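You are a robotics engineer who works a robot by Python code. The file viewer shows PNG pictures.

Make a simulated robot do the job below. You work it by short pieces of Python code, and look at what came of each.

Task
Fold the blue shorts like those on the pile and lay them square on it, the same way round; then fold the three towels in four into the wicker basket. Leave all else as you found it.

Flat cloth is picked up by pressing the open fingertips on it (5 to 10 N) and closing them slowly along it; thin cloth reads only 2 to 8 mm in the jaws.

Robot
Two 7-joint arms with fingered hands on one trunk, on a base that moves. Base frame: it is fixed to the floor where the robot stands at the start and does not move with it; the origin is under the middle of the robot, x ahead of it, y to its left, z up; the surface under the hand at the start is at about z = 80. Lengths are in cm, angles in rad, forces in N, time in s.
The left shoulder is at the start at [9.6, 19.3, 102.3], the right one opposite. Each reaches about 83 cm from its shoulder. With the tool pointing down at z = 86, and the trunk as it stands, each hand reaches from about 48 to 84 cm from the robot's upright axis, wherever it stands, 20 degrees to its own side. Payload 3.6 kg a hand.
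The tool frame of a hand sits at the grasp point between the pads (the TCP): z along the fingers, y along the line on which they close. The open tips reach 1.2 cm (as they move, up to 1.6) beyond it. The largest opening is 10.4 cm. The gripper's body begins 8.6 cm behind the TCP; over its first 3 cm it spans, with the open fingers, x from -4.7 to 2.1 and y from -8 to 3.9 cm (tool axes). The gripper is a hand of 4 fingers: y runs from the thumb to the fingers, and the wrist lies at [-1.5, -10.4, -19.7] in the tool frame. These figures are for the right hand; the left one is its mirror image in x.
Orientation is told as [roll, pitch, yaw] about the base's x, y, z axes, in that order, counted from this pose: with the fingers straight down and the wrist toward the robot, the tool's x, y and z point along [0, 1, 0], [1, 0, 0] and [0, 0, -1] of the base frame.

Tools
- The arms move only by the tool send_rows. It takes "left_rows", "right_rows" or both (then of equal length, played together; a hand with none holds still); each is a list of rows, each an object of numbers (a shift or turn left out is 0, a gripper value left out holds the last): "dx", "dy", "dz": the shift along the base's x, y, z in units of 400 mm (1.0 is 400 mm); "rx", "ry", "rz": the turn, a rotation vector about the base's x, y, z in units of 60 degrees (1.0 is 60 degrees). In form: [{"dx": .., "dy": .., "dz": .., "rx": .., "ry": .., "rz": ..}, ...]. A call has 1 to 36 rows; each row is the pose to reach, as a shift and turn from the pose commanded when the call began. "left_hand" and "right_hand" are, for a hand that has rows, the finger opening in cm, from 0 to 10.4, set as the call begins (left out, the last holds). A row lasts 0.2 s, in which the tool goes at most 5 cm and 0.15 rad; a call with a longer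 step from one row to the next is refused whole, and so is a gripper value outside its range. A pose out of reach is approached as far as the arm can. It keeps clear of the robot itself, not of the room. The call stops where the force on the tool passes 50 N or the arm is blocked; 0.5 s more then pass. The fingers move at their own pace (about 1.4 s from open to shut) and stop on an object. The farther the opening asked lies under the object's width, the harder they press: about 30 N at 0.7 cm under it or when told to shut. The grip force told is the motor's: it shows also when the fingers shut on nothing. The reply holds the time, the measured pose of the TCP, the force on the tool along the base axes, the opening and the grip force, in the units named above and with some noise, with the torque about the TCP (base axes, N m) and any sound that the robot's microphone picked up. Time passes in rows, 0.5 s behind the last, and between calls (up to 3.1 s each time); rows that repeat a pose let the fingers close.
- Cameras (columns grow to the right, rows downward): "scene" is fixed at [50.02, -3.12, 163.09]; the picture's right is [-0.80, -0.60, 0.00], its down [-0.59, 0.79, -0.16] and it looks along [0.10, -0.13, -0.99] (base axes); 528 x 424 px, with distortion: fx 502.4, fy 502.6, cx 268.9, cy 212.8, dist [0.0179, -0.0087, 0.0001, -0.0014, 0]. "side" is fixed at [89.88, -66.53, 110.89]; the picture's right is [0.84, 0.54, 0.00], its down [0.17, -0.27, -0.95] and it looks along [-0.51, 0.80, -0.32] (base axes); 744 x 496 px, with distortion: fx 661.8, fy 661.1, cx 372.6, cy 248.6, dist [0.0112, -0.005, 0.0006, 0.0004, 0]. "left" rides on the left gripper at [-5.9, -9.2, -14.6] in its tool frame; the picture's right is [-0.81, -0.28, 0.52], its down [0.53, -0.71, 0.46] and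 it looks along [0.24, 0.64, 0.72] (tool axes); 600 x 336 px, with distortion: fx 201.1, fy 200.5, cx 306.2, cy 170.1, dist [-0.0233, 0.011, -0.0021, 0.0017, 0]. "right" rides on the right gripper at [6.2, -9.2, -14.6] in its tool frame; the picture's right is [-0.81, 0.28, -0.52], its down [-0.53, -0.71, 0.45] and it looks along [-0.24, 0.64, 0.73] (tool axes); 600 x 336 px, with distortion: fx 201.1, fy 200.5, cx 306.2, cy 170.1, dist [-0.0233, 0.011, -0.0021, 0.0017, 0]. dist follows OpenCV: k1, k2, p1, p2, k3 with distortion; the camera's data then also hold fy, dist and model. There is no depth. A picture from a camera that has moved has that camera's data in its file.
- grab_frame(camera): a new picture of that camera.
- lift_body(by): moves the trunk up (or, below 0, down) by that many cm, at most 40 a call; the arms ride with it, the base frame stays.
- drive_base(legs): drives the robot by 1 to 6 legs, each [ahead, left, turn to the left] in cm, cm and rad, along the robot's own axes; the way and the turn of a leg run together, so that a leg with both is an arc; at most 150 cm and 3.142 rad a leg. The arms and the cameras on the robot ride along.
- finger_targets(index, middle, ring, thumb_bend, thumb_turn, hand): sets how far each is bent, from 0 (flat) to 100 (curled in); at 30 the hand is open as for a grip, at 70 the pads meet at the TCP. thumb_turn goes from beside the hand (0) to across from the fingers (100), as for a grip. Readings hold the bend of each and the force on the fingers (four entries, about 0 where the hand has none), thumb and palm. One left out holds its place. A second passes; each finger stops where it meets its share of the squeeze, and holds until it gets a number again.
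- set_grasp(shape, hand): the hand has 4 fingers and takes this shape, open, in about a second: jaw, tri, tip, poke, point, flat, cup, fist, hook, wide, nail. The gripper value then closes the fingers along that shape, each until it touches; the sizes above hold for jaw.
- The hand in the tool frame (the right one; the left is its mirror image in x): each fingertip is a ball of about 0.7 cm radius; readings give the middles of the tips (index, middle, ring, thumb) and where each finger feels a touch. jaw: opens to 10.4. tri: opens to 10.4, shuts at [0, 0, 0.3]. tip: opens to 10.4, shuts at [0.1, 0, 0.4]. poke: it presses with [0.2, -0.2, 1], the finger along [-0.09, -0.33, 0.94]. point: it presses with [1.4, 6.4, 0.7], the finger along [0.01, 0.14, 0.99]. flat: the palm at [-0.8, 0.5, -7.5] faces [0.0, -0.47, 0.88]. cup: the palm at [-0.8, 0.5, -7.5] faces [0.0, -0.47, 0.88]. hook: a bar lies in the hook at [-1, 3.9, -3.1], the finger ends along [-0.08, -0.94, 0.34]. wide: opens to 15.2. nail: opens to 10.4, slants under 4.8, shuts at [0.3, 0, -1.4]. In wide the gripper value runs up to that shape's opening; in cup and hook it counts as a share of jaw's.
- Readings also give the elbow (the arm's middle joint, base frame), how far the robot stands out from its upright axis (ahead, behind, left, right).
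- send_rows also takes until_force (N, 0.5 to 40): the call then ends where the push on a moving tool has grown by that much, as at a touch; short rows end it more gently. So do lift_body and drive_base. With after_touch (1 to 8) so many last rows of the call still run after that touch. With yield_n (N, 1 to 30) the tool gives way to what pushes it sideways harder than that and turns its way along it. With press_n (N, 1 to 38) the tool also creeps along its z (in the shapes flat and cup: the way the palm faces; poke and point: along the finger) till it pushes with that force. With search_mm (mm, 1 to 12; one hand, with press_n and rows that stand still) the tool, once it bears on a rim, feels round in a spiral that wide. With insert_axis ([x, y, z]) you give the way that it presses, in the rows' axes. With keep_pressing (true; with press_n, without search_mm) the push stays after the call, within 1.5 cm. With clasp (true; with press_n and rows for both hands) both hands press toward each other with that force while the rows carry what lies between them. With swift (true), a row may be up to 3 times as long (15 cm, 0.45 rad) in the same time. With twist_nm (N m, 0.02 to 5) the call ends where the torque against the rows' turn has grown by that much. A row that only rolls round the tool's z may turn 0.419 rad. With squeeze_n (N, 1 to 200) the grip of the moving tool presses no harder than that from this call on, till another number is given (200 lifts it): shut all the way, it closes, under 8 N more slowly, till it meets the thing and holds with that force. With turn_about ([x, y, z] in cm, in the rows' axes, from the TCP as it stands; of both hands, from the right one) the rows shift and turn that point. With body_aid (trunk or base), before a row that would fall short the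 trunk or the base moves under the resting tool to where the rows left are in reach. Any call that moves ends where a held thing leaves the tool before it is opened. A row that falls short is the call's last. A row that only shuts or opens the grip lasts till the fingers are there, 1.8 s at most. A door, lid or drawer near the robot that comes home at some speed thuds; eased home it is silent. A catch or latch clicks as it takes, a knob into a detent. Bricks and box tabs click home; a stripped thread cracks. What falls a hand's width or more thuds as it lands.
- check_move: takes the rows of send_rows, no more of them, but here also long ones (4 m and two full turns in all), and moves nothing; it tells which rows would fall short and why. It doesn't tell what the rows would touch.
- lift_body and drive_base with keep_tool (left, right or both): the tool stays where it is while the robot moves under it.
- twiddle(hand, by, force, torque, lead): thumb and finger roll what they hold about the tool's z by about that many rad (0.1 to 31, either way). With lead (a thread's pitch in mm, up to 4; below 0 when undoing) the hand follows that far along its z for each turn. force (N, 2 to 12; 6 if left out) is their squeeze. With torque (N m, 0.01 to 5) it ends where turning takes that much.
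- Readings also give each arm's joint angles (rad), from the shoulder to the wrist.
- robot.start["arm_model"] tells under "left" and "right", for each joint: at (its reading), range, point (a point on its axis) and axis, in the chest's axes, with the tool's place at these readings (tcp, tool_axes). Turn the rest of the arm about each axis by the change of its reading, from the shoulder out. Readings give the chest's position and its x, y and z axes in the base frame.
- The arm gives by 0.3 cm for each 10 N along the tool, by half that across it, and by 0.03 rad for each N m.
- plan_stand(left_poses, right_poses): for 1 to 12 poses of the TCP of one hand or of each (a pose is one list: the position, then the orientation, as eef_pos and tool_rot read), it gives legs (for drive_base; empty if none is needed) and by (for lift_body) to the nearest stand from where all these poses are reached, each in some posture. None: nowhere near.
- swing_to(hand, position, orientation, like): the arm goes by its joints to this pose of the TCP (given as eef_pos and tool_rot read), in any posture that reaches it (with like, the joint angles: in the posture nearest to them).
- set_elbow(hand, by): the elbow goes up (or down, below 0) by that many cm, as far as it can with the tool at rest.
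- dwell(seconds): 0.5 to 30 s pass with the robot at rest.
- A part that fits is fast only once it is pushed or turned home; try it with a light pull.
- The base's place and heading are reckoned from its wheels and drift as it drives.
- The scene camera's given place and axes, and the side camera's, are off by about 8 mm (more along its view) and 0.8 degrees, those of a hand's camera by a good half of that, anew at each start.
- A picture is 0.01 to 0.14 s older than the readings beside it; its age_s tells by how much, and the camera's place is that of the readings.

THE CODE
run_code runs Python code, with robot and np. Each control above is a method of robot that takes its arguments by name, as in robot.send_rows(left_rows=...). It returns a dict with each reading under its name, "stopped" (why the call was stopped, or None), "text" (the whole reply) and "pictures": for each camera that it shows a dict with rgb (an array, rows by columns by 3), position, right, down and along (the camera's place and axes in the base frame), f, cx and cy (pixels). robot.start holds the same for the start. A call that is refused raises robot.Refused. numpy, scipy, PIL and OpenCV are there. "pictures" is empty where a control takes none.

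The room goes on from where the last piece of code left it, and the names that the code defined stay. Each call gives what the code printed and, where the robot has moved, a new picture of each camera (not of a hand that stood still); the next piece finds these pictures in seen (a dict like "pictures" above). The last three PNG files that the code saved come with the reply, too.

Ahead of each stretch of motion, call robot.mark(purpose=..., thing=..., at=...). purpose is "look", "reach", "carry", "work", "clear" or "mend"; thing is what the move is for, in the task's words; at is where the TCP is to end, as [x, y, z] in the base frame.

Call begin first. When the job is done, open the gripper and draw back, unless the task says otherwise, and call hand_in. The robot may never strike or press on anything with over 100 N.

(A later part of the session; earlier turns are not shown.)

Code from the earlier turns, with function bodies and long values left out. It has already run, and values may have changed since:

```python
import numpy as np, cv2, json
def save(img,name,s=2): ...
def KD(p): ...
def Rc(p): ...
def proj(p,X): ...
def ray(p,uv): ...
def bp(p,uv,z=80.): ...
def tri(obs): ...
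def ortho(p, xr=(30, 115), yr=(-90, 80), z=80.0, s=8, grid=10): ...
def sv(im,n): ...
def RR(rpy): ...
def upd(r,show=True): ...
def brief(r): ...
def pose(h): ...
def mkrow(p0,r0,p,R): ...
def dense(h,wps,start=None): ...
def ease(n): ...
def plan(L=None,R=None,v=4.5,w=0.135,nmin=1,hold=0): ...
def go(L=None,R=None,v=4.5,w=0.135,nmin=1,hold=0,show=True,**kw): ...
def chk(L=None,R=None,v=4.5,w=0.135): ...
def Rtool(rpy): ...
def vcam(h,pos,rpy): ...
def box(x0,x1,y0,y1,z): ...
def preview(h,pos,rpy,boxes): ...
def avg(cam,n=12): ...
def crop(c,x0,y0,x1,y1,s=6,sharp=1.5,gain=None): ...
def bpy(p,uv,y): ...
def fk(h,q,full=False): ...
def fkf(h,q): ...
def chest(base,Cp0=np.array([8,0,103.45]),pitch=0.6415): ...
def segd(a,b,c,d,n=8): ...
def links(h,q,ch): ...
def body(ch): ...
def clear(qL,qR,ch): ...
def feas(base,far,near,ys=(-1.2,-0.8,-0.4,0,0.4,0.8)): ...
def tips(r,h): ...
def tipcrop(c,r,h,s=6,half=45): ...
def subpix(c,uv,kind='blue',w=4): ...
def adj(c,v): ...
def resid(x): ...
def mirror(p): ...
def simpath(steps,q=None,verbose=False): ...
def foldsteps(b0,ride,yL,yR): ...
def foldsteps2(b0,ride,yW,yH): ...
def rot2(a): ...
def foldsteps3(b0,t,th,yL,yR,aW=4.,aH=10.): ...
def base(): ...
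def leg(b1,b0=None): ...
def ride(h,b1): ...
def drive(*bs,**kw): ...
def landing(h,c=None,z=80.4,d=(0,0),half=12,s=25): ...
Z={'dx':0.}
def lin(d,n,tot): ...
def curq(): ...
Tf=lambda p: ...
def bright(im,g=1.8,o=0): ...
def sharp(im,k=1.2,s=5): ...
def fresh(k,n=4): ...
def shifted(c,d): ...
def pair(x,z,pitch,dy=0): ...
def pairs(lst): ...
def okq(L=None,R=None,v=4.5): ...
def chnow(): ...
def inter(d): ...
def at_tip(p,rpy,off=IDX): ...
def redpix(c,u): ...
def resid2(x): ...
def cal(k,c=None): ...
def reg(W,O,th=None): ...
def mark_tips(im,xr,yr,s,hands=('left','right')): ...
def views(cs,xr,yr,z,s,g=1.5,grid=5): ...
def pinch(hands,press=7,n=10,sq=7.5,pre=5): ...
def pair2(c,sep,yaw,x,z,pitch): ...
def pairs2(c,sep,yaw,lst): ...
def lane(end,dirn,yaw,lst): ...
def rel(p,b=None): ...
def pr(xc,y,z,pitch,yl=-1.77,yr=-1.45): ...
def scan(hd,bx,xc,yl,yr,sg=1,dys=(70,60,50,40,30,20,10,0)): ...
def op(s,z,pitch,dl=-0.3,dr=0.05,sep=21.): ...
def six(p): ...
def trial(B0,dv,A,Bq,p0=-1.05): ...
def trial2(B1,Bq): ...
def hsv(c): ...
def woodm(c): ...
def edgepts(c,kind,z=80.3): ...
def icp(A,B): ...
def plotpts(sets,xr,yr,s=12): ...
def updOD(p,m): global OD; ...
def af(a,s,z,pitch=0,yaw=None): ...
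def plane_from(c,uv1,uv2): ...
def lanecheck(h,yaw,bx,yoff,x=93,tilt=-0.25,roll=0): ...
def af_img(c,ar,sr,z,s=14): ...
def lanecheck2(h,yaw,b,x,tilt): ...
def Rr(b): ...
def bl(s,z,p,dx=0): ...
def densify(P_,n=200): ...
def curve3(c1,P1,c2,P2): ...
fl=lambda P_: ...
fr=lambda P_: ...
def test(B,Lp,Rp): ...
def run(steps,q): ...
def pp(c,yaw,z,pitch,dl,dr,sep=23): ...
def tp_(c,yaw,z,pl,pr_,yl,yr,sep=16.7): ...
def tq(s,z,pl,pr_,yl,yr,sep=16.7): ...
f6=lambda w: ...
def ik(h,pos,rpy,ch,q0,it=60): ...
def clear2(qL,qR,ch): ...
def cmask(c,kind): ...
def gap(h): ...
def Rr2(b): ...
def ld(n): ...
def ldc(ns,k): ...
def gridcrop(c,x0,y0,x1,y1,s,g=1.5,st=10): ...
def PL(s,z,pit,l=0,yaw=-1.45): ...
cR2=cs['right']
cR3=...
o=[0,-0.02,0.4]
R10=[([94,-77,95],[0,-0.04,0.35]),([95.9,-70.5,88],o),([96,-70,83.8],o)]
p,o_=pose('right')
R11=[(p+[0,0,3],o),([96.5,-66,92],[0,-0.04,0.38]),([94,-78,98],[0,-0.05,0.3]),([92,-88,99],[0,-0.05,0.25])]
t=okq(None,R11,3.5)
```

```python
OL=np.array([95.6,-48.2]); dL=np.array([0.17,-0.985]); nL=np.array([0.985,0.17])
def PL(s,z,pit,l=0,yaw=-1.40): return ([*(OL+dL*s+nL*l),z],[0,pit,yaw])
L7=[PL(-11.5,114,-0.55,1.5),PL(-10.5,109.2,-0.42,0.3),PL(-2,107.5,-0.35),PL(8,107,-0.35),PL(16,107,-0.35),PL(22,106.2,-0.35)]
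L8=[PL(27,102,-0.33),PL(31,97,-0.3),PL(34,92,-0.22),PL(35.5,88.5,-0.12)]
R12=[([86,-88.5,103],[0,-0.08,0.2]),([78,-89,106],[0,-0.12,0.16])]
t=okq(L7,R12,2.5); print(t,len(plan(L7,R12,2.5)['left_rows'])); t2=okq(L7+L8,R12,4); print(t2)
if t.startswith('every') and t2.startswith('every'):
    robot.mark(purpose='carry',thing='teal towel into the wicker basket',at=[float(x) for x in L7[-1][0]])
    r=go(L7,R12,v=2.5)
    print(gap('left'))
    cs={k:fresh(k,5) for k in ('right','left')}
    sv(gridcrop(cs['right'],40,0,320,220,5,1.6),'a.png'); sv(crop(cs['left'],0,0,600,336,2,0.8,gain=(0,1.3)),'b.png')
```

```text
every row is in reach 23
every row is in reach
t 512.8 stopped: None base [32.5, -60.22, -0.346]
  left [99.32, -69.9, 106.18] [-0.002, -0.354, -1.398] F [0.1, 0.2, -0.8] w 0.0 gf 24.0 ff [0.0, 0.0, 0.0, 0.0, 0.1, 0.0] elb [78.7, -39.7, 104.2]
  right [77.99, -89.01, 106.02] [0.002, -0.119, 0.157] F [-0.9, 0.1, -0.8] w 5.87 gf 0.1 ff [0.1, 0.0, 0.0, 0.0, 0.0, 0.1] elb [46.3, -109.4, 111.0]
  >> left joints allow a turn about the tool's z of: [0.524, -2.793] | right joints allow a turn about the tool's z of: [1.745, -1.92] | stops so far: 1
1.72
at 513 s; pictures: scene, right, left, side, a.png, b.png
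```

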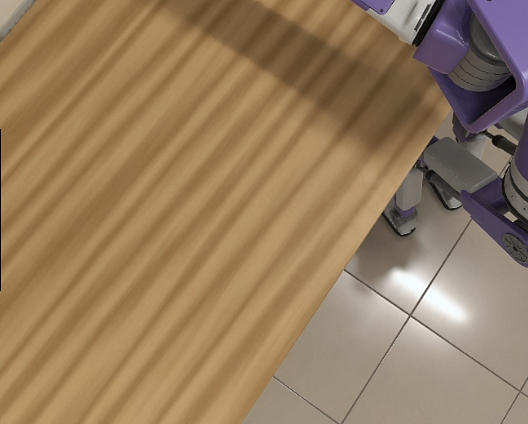

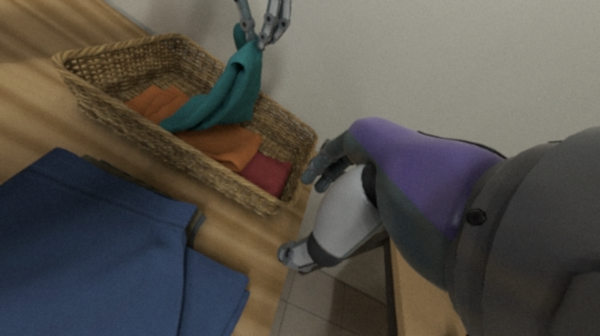

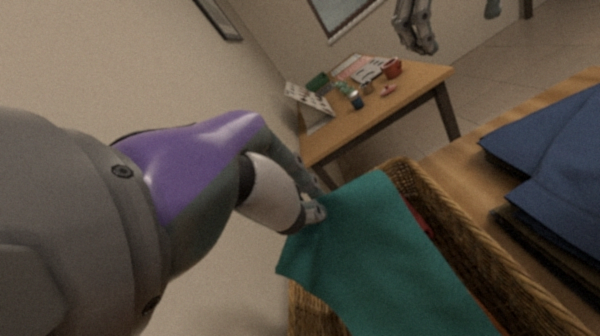

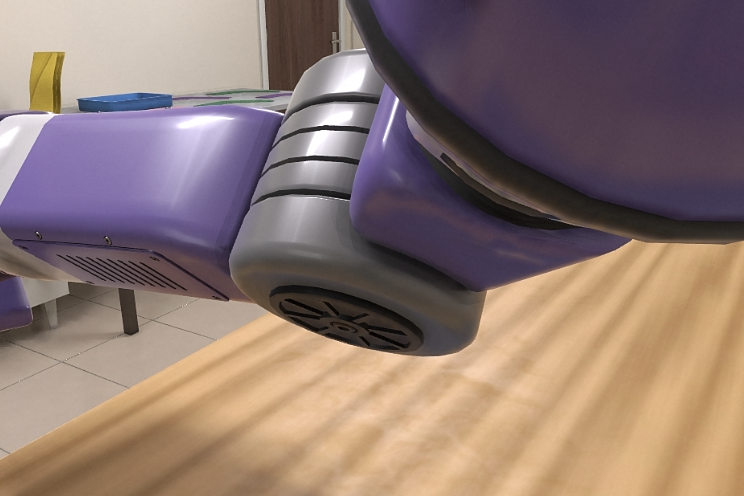

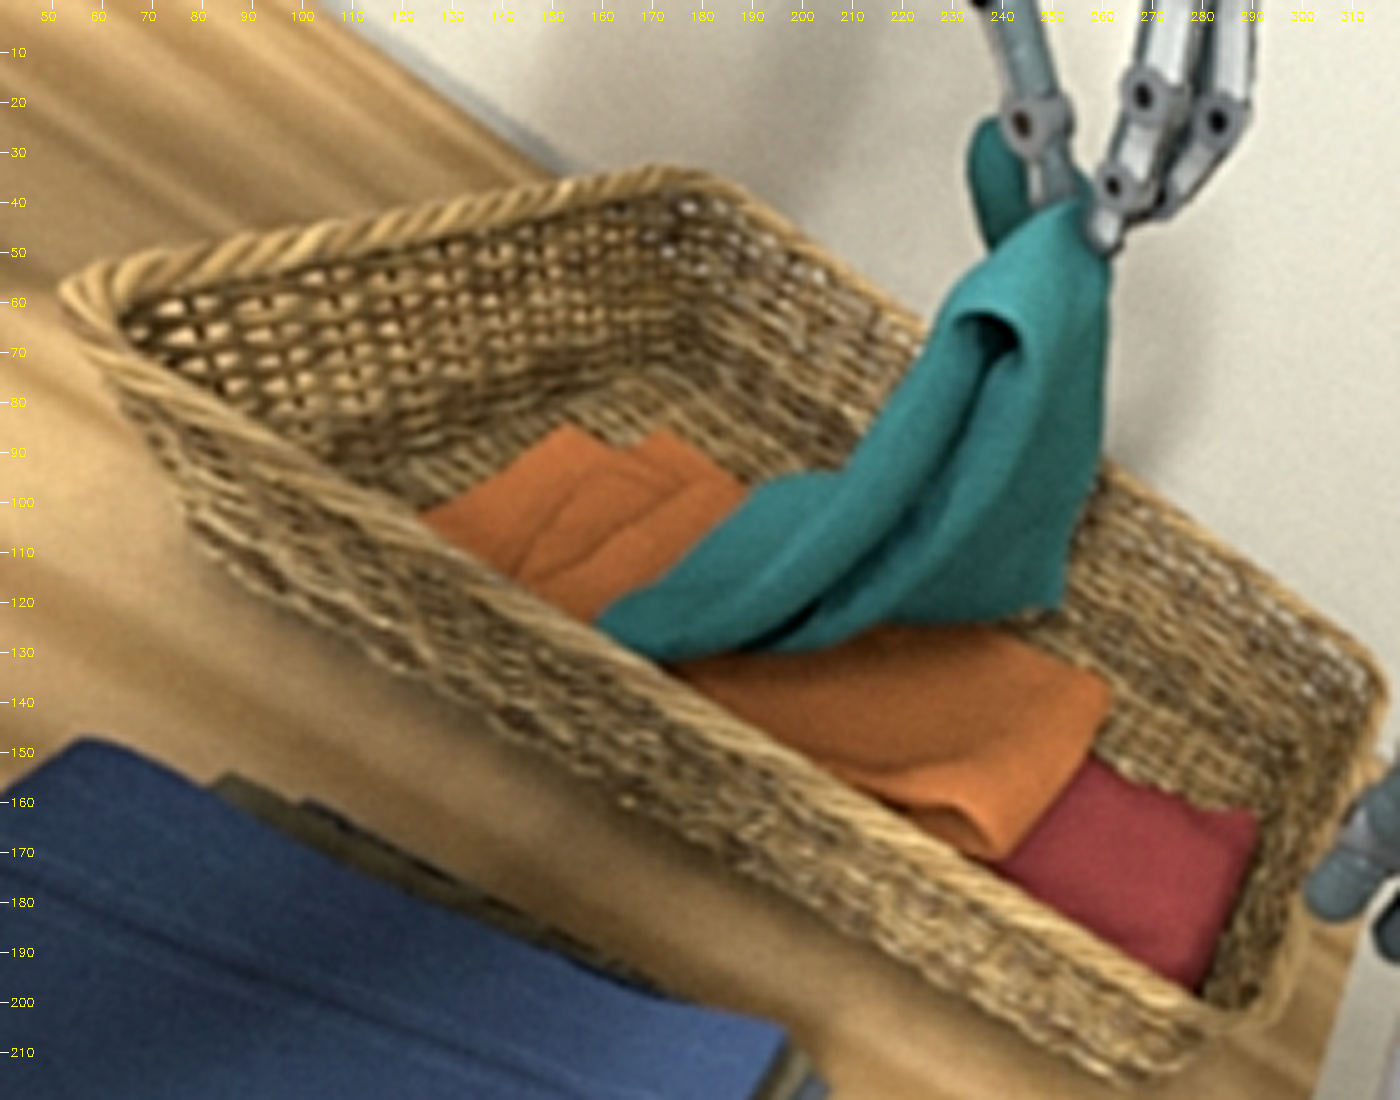

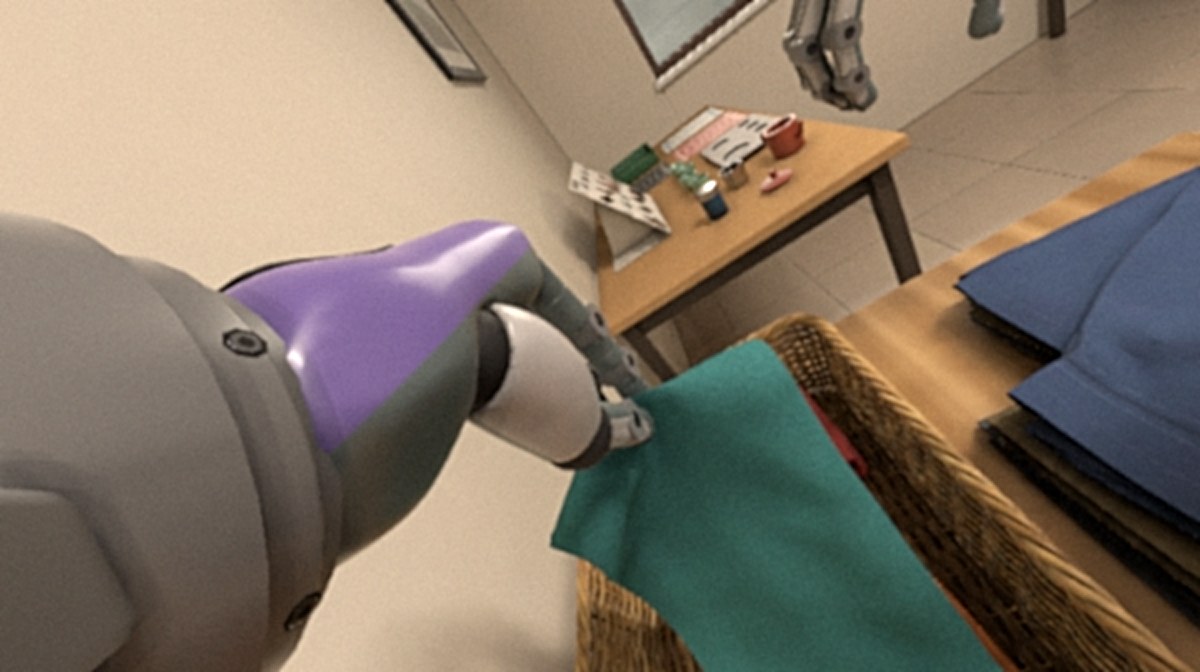

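```python
cR8=cs['right']
for nm,uv in [('far corner',(252,121)),('edge',(240,123)),('edge2',(216,124)),('low near',(195,130)),('near corner',(159,124)),('top far',(192,96))]:
    print(nm,[bp(cR8,[uv],z)[0].round(1).tolist() for z in(82.8,84.5,86.5)])
sv(gridcrop(cR8,140,20,290,160,9,1.9),'a.png')
sv(views([cR8],(84,116),(-92,-46),83,20,1.8),'b.png')
```

```text
far corner [[111.3, -71.6, 82.8], [109.2, -72.2, 84.5], [106.8, -72.9, 86.5]]
edge [[107.5, -70.2, 82.8], [105.6, -70.8, 84.5], [103.3, -71.6, 86.5]]
edge2 [[101.7, -67.2, 82.8], [100.1, -68.0, 84.5], [98.2, -68.9, 86.5]]
low near [[96.3, -66.0, 82.8], [94.9, -66.8, 84.5], [93.3, -67.8, 86.5]]
near corner [[91.9, -61.3, 82.8], [90.7, -62.4, 84.5], [89.3, -63.6, 86.5]]
top far [[104.0, -58.1, 82.8], [102.3, -59.3, 84.5], [100.2, -60.8, 86.5]]
at 513 s; pictures: a.png, b.png
```

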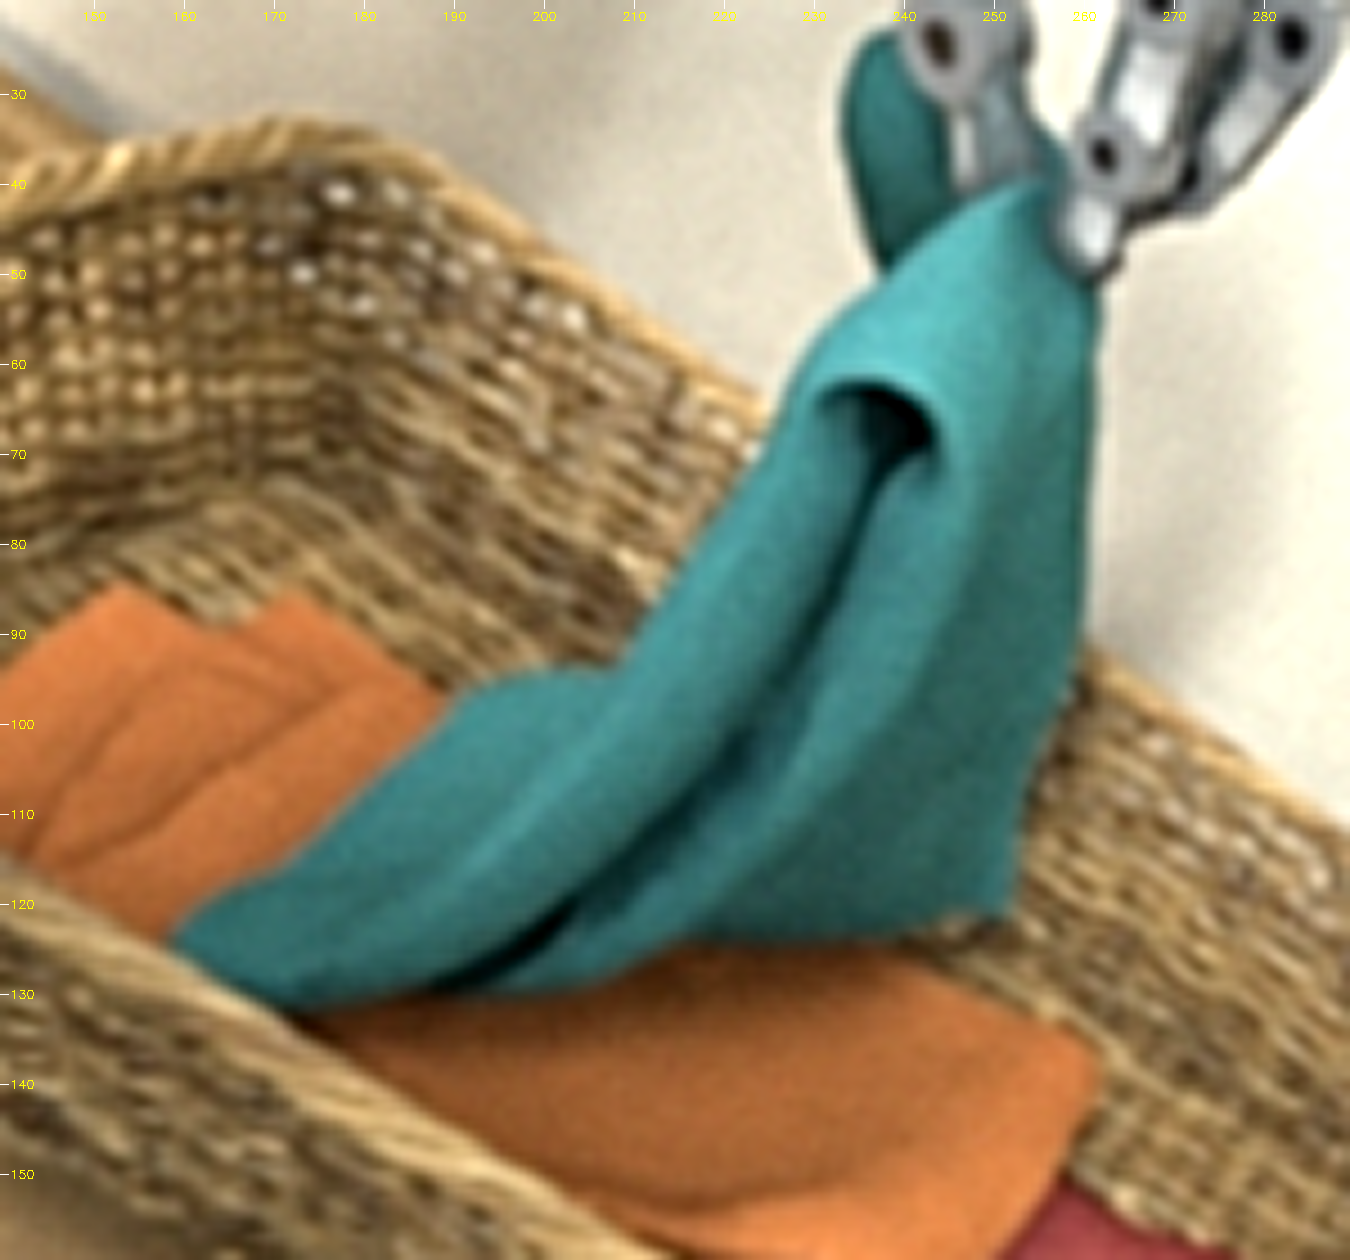

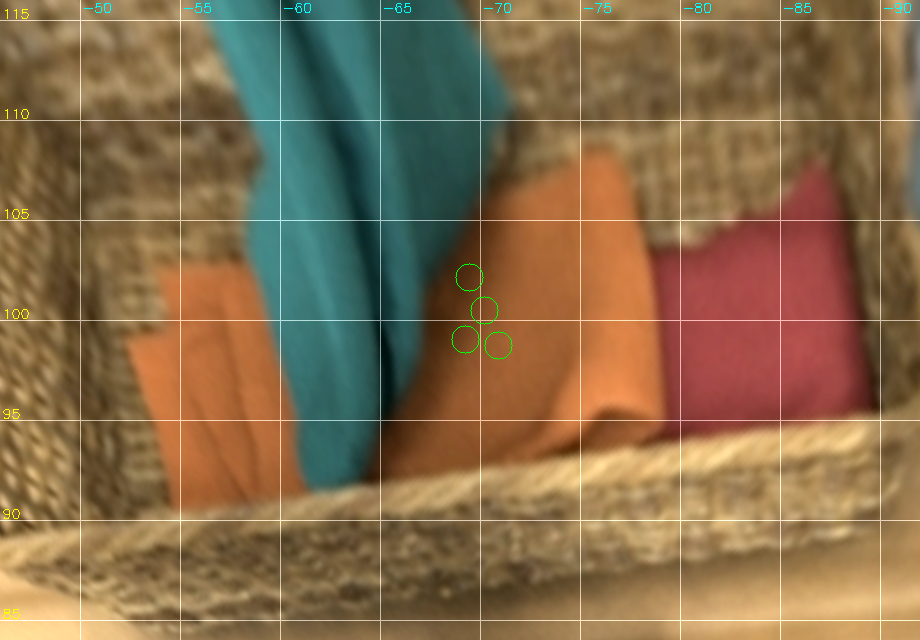

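```python
L9=[PL(17,111,-0.45),PL(11,117,-0.58),PL(1,118.2,-0.6),PL(-9,117.5,-0.6),PL(-11.5,113,-0.52),PL(-10,109.3,-0.42)]
L10=[PL(-2,106,-0.35),PL(8,102.5,-0.33),PL(16,100.3,-0.3),PL(24.5,98.8,-0.28)]
t=okq(L9+L10,None,3.2); print(t,len(plan(L9+L10,None,3.2)['left_rows']))
if t.startswith('every'):
    robot.mark(purpose='mend',thing='teal towel (comb its corners together over the rim)',at=[float(x) for x in L10[-1][0]])
    r=go(L9,v=3.5)
    if not r['stopped'] and 'out of reach' not in r['text']:
        r=go(L10,v=2.3)
    print(gap('left'))
    cs={k:fresh(k,5) for k in ('right','left')}
    sv(gridcrop(cs['right'],60,20,320,220,5,1.7),'a.png'); sv(crop(cs['left'],0,0,600,336,2,0.8,gain=(0,1.3)),'b.png')
```

```text
every row is in reach 30
t 517.3 stopped: None base [32.5, -60.22, -0.346]
  left [93.89, -38.38, 109.28] [0.002, -0.421, -1.398] F [0.0, 0.1, -0.7] w 0.0 gf 23.6 ff [0.0, 0.1, 0.1, 0.1, 0.0, 0.0] elb [70.8, -24.1, 103.9]
  right [78.03, -89.0, 106.01] [0.002, -0.119, 0.157] F [-0.7, 0.2, -0.7] w 5.87 gf 0.1 ff [0.0, 0.0, 0.0, 0.0, 0.0, 0.1] elb [46.4, -109.4, 111.0]
  >> left joints allow a turn about the tool's z of: [0.349, -2.269] | stops so far: 1
t 521.4 stopped: None base [32.5, -60.22, -0.346]
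  left [99.78, -72.24, 98.87] [0.003, -0.277, -1.405] F [-0.1, 0.1, -0.7] w 0.0 gf 23.7 ff [0.1, 0.0, 0.0, 0.1, 0.0, 0.1] elb [78.9, -40.6, 101.2]
  right [78.02, -88.99, 106.0] [0.002, -0.119, 0.157] F [-1.1, 0.3, -0.6] w 5.87 gf 0.1 ff [0.0, 0.0, 0.1, 0.0, 0.1, 0.0] elb [46.3, -109.4, 111.0]
  >> left joints allow a turn about the tool's z of: [0.524, -2.793] | stops so far: 1
1.72
at 522 s; pictures: scene, left, side, a.png, b.png
```

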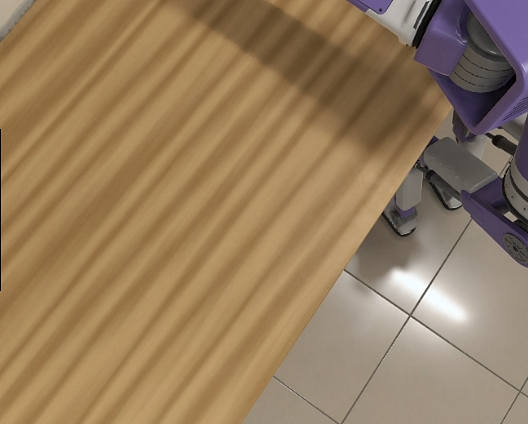

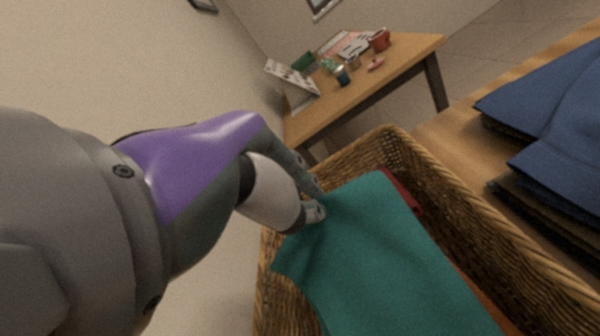

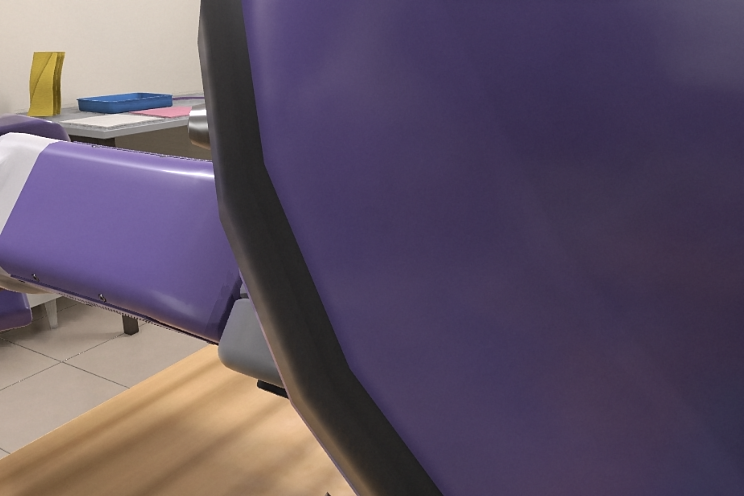

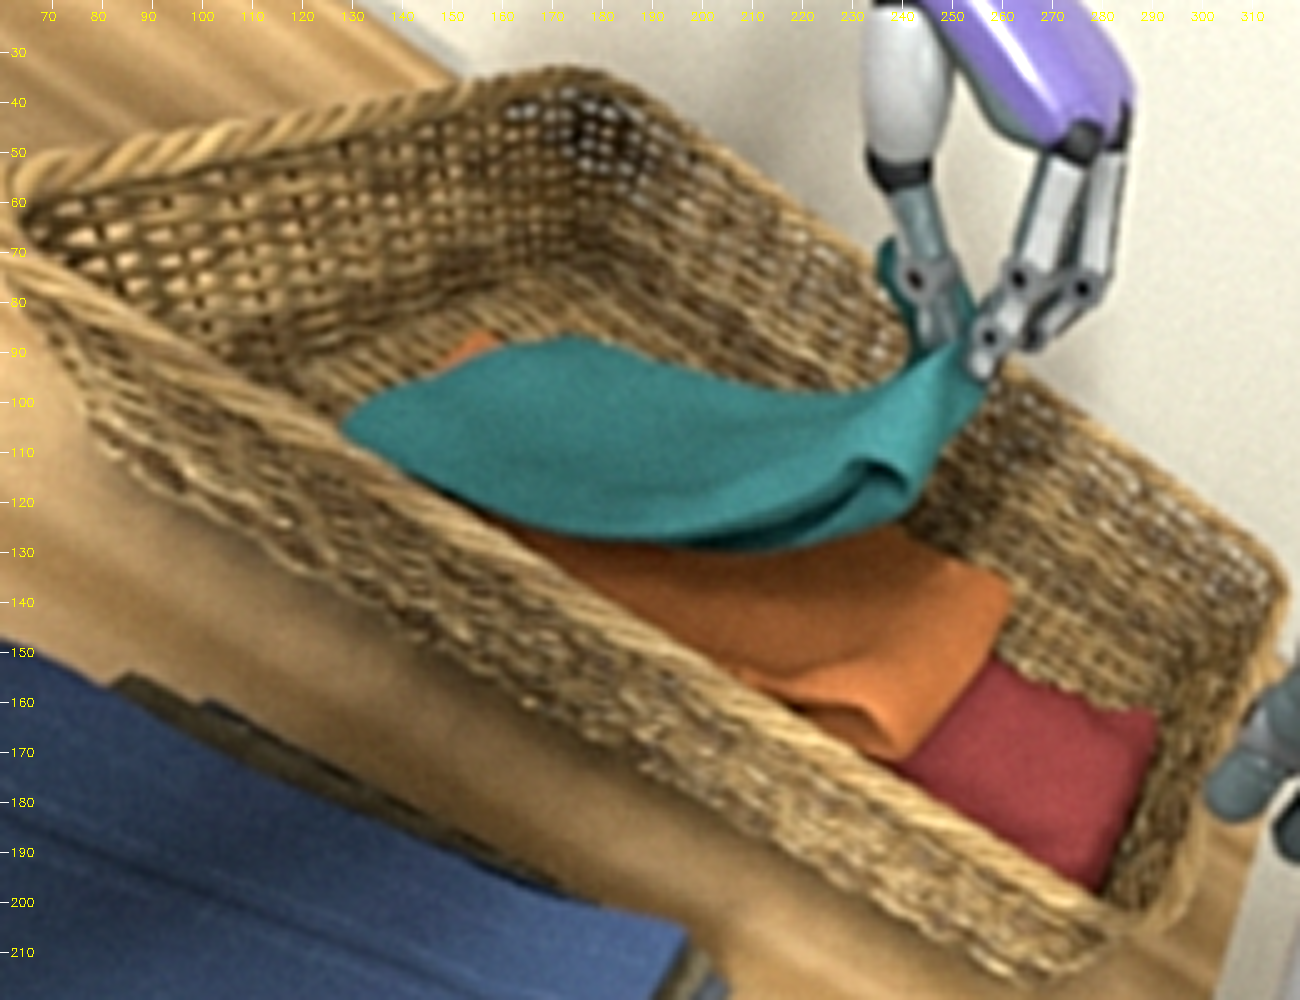

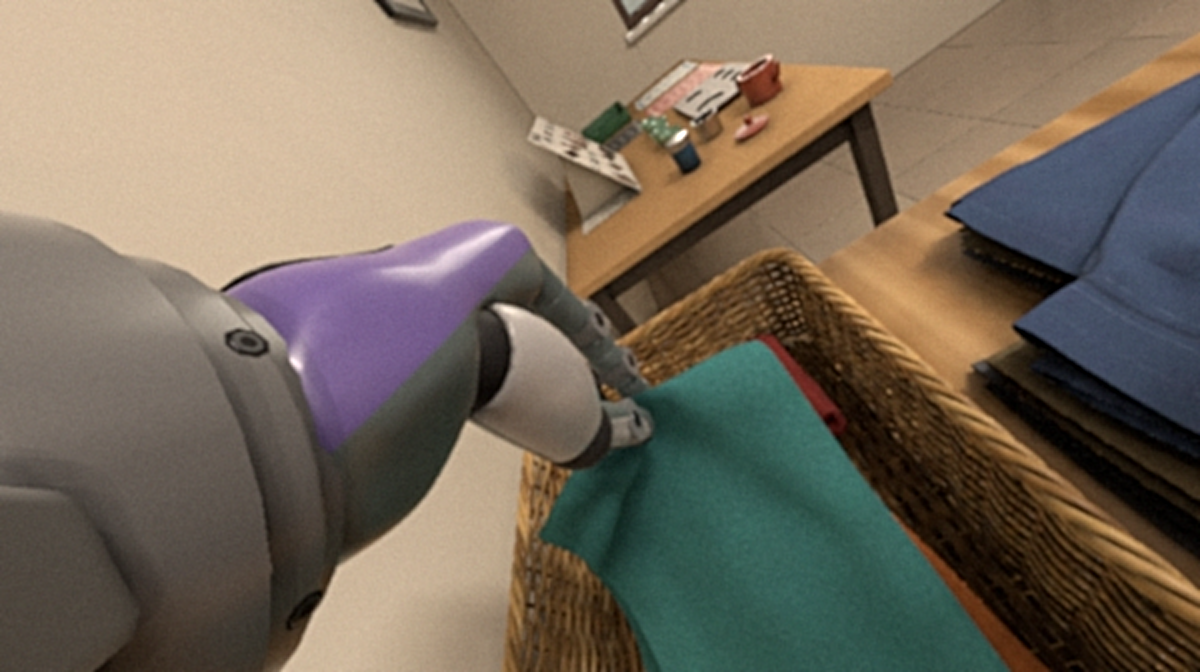

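```python
cR9=cs['right']
for nm,uv in [('near corner',(128,105)),('mid',(147,95)),('far',(172,87))]:
    print(nm,[bp(cR9,[uv],z)[0].round(1).tolist() for z in(83,84,85)])
sv(views([cR9],(84,116),(-92,-46),84,20,1.8),'b.png')
```

```text
near corner [[90.8, -55.3, 83.0], [90.2, -56.1, 84.0], [89.5, -56.9, 85.0]]
mid [[95.6, -54.4, 83.0], [94.8, -55.3, 84.0], [94.0, -56.1, 85.0]]
far [[102.0, -54.3, 83.0], [101.0, -55.2, 84.0], [100.0, -56.0, 85.0]]
at 522 s; pictures: b.png
```

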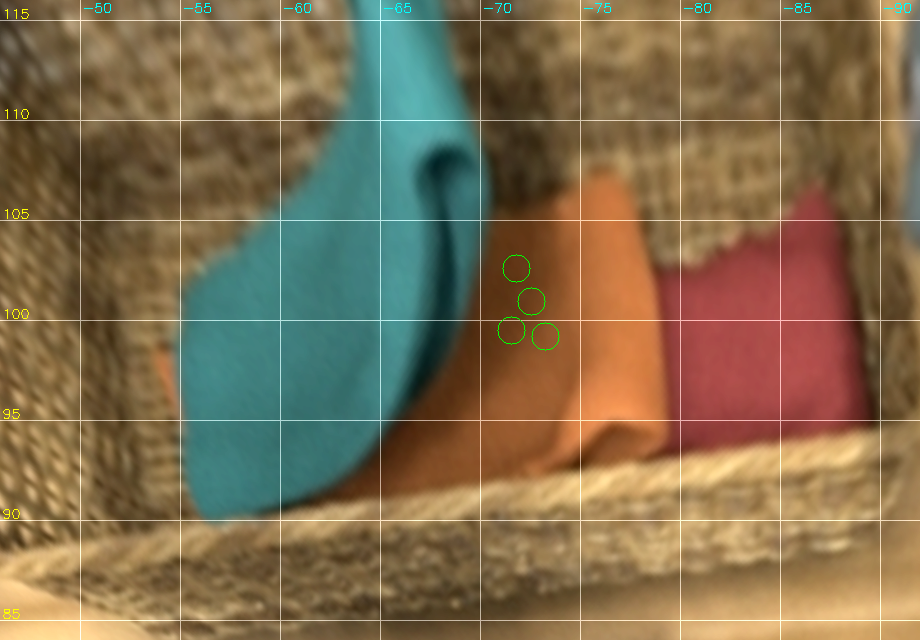

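```python
L11=[PL(27.6,95.2,-0.25),PL(30.2,91.3,-0.18),PL(31.3,88.0,-0.08)]
t=okq(L11,None,2); print(t)
if t.startswith('every'):
    robot.mark(purpose='carry',thing='teal towel into the wicker basket',at=[float(x) for x in L11[-1][0]])
    r=go(L11,v=2)
    c=fresh('right',4); sv(gridcrop(c,100,60,320,220,5,1.7),'a.png')
    p,o=pose('left')
    robot.mark(purpose='clear',thing='teal towel',at=[float(x) for x in p+[0,0,0.5]])
    r=go([(p+[0,0,0.5],o)],nmin=3,left_hand=4.6)
    cs={k:fresh(k,5) for k in ('right','left')}
    sv(gridcrop(cs['right'],100,60,320,220,5,1.7),'b.png'); sv(crop(cs['left'],150,60,500,336,3,0.8,gain=(0,1.3)),'c.png')
```

```text
every row is in reach
t 524.1 stopped: None base [32.5, -60.22, -0.346]
  left [100.94, -79.04, 88.04] [-0.002, -0.079, -1.402] F [-0.2, 0.3, 0.5] w 0.0 gf 23.9 ff [0.1, 0.1, 0.0, 0.0, 0.0, 0.1] elb [79.0, -49.0, 99.6]
  right [78.0, -88.95, 106.04] [0.0, -0.119, 0.157] F [-1.4, 0.2, -0.5] w 5.87 gf 0.0 ff [0.0, 0.1, 0.1, 0.0, 0.0, 0.1] elb [46.3, -109.4, 111.1]
  >> left joints allow a turn about the tool's z of: [0.175, -2.269] | stops so far: 1
t 525.1 stopped: None base [32.5, -60.22, -0.346]
  left [100.91, -79.04, 88.48] [-0.003, -0.077, -1.402] F [0.0, 0.0, 0.0] w 4.61 gf 0.0 ff [0.0, 0.0, 0.0, 0.0, 0.0, 0.1] elb [79.0, -49.1, 99.9]
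  right [78.0, -88.97, 106.04] [0.002, -0.119, 0.157] F [-1.5, -0.1, -0.8] w 5.87 gf 0.0 ff [0.0, 0.0, 0.1, 0.0, 0.1, 0.1] elb [46.3, -109.4, 111.1]
  >> left joints allow a turn about the tool's z of: [0.175, -2.269] | stops so far: 1
at 525 s; pictures: scene, left, side, a.png, b.png, c.png
```

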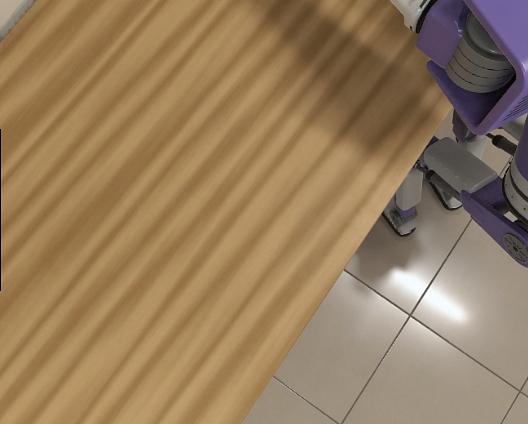

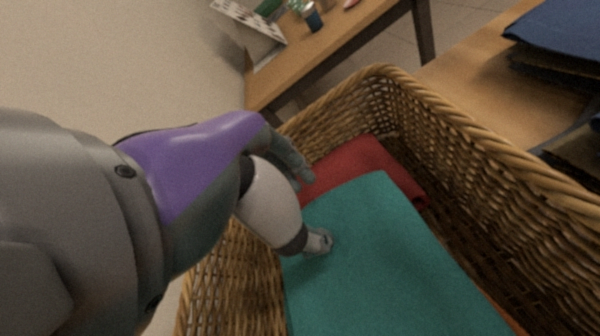

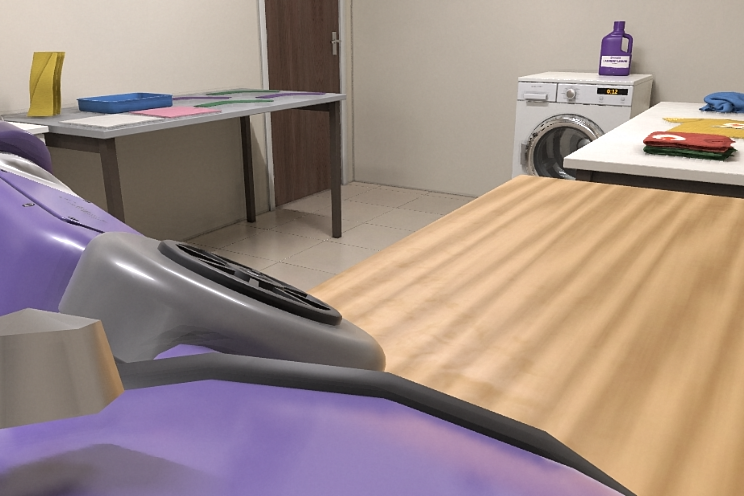

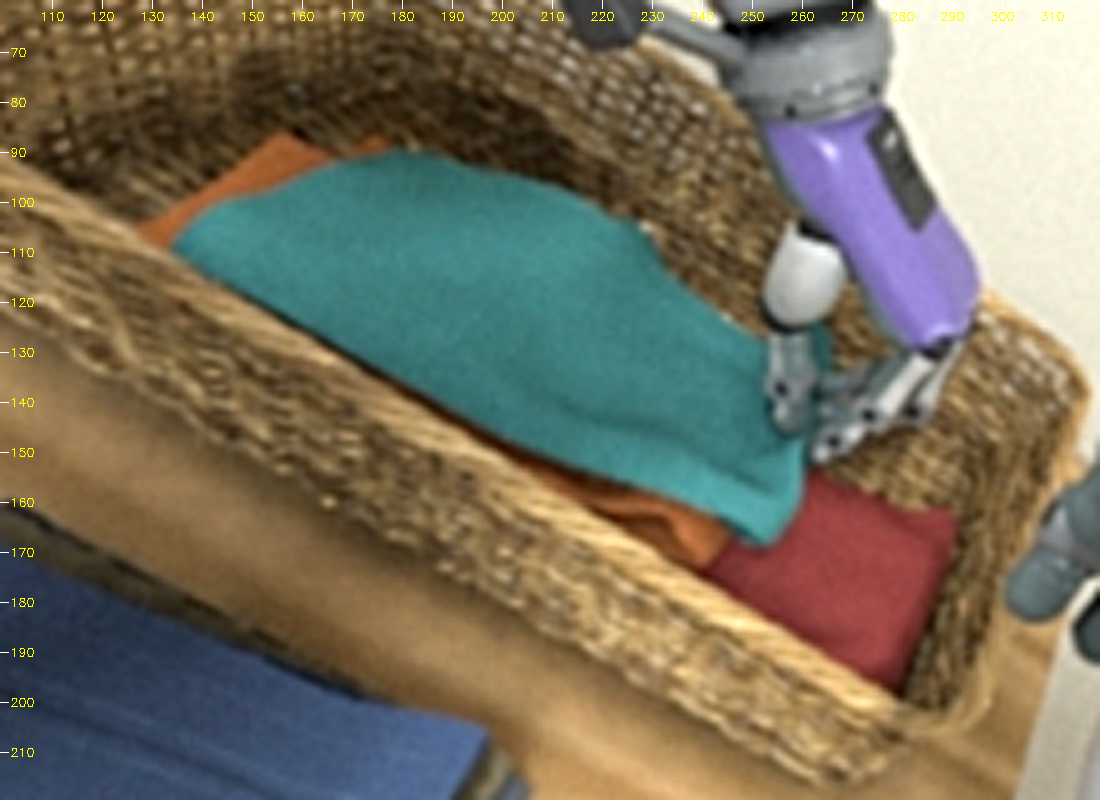

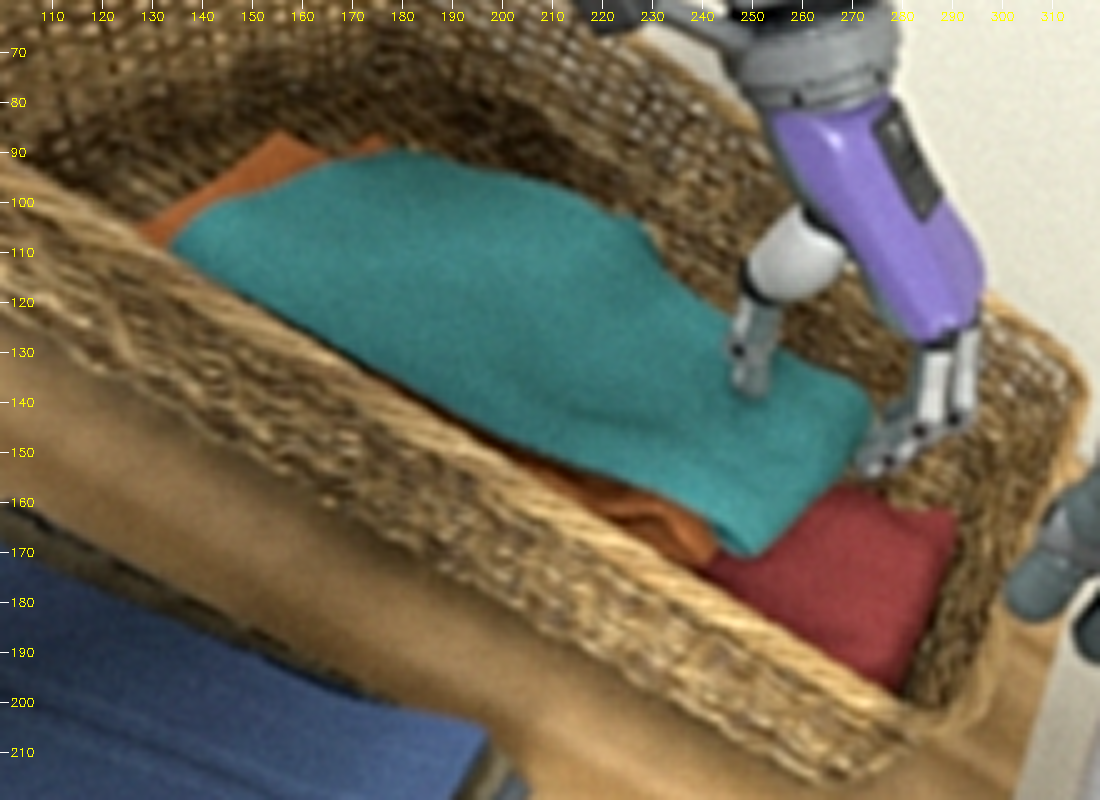

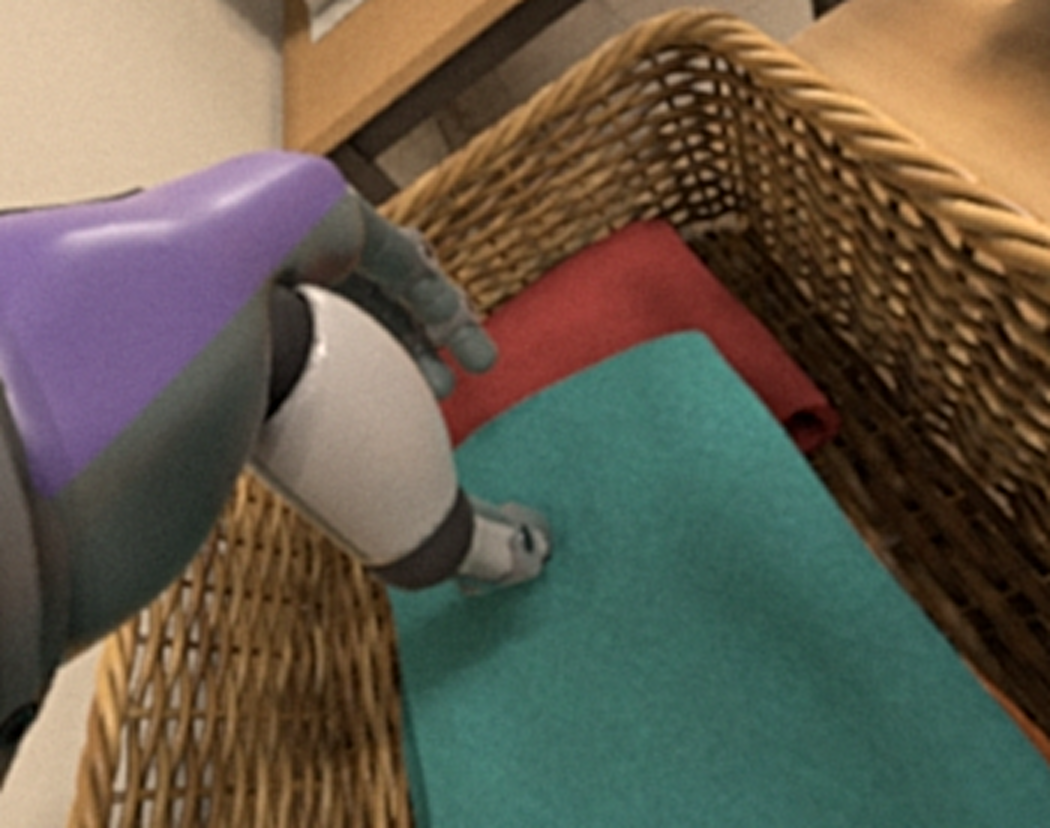

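```python
p,o=pose('left')
L12=[(p+[0,0,4],o),([100,-72,97],[0,-0.1,-1.4]),([100,-52,98],[0,-0.1,-1.4])]
t=okq(L12,None,3.5); print(t)
if t.startswith('every'):
    robot.mark(purpose='clear',thing='teal towel',at=[100.,-52.,98.])
    r=go(L12,v=3.5)
    cs={k:fresh(k,8) for k in ('right','left')}
    sv(gridcrop(cs['right'],100,60,320,220,6,1.7),'b.png'); sv(gridcrop(cs['left'],260,60,460,280,5,1.6),'a.png')
```

```text
every row is in reach
t 528.3 stopped: None base [32.5, -60.22, -0.346]
  left [100.06, -52.02, 98.02] [0.004, -0.101, -1.4] F [0.2, 0.0, -0.1] w 4.68 gf 0.0 ff [0.0, 0.0, 0.0, 0.0, 0.1, 0.0] elb [75.8, -31.0, 102.1]
  right [78.0, -88.98, 106.03] [0.002, -0.119, 0.157] F [-1.1, 0.0, -0.4] w 5.87 gf 0.0 ff [0.0, 0.0, 0.0, 0.0, 0.0, 0.0] elb [46.4, -109.4, 111.0]
  >> left joints allow a turn about the tool's z of: [0.524, -3.316] | stops so far: 1
at 528 s; pictures: scene, left, side, b.png, a.png
```

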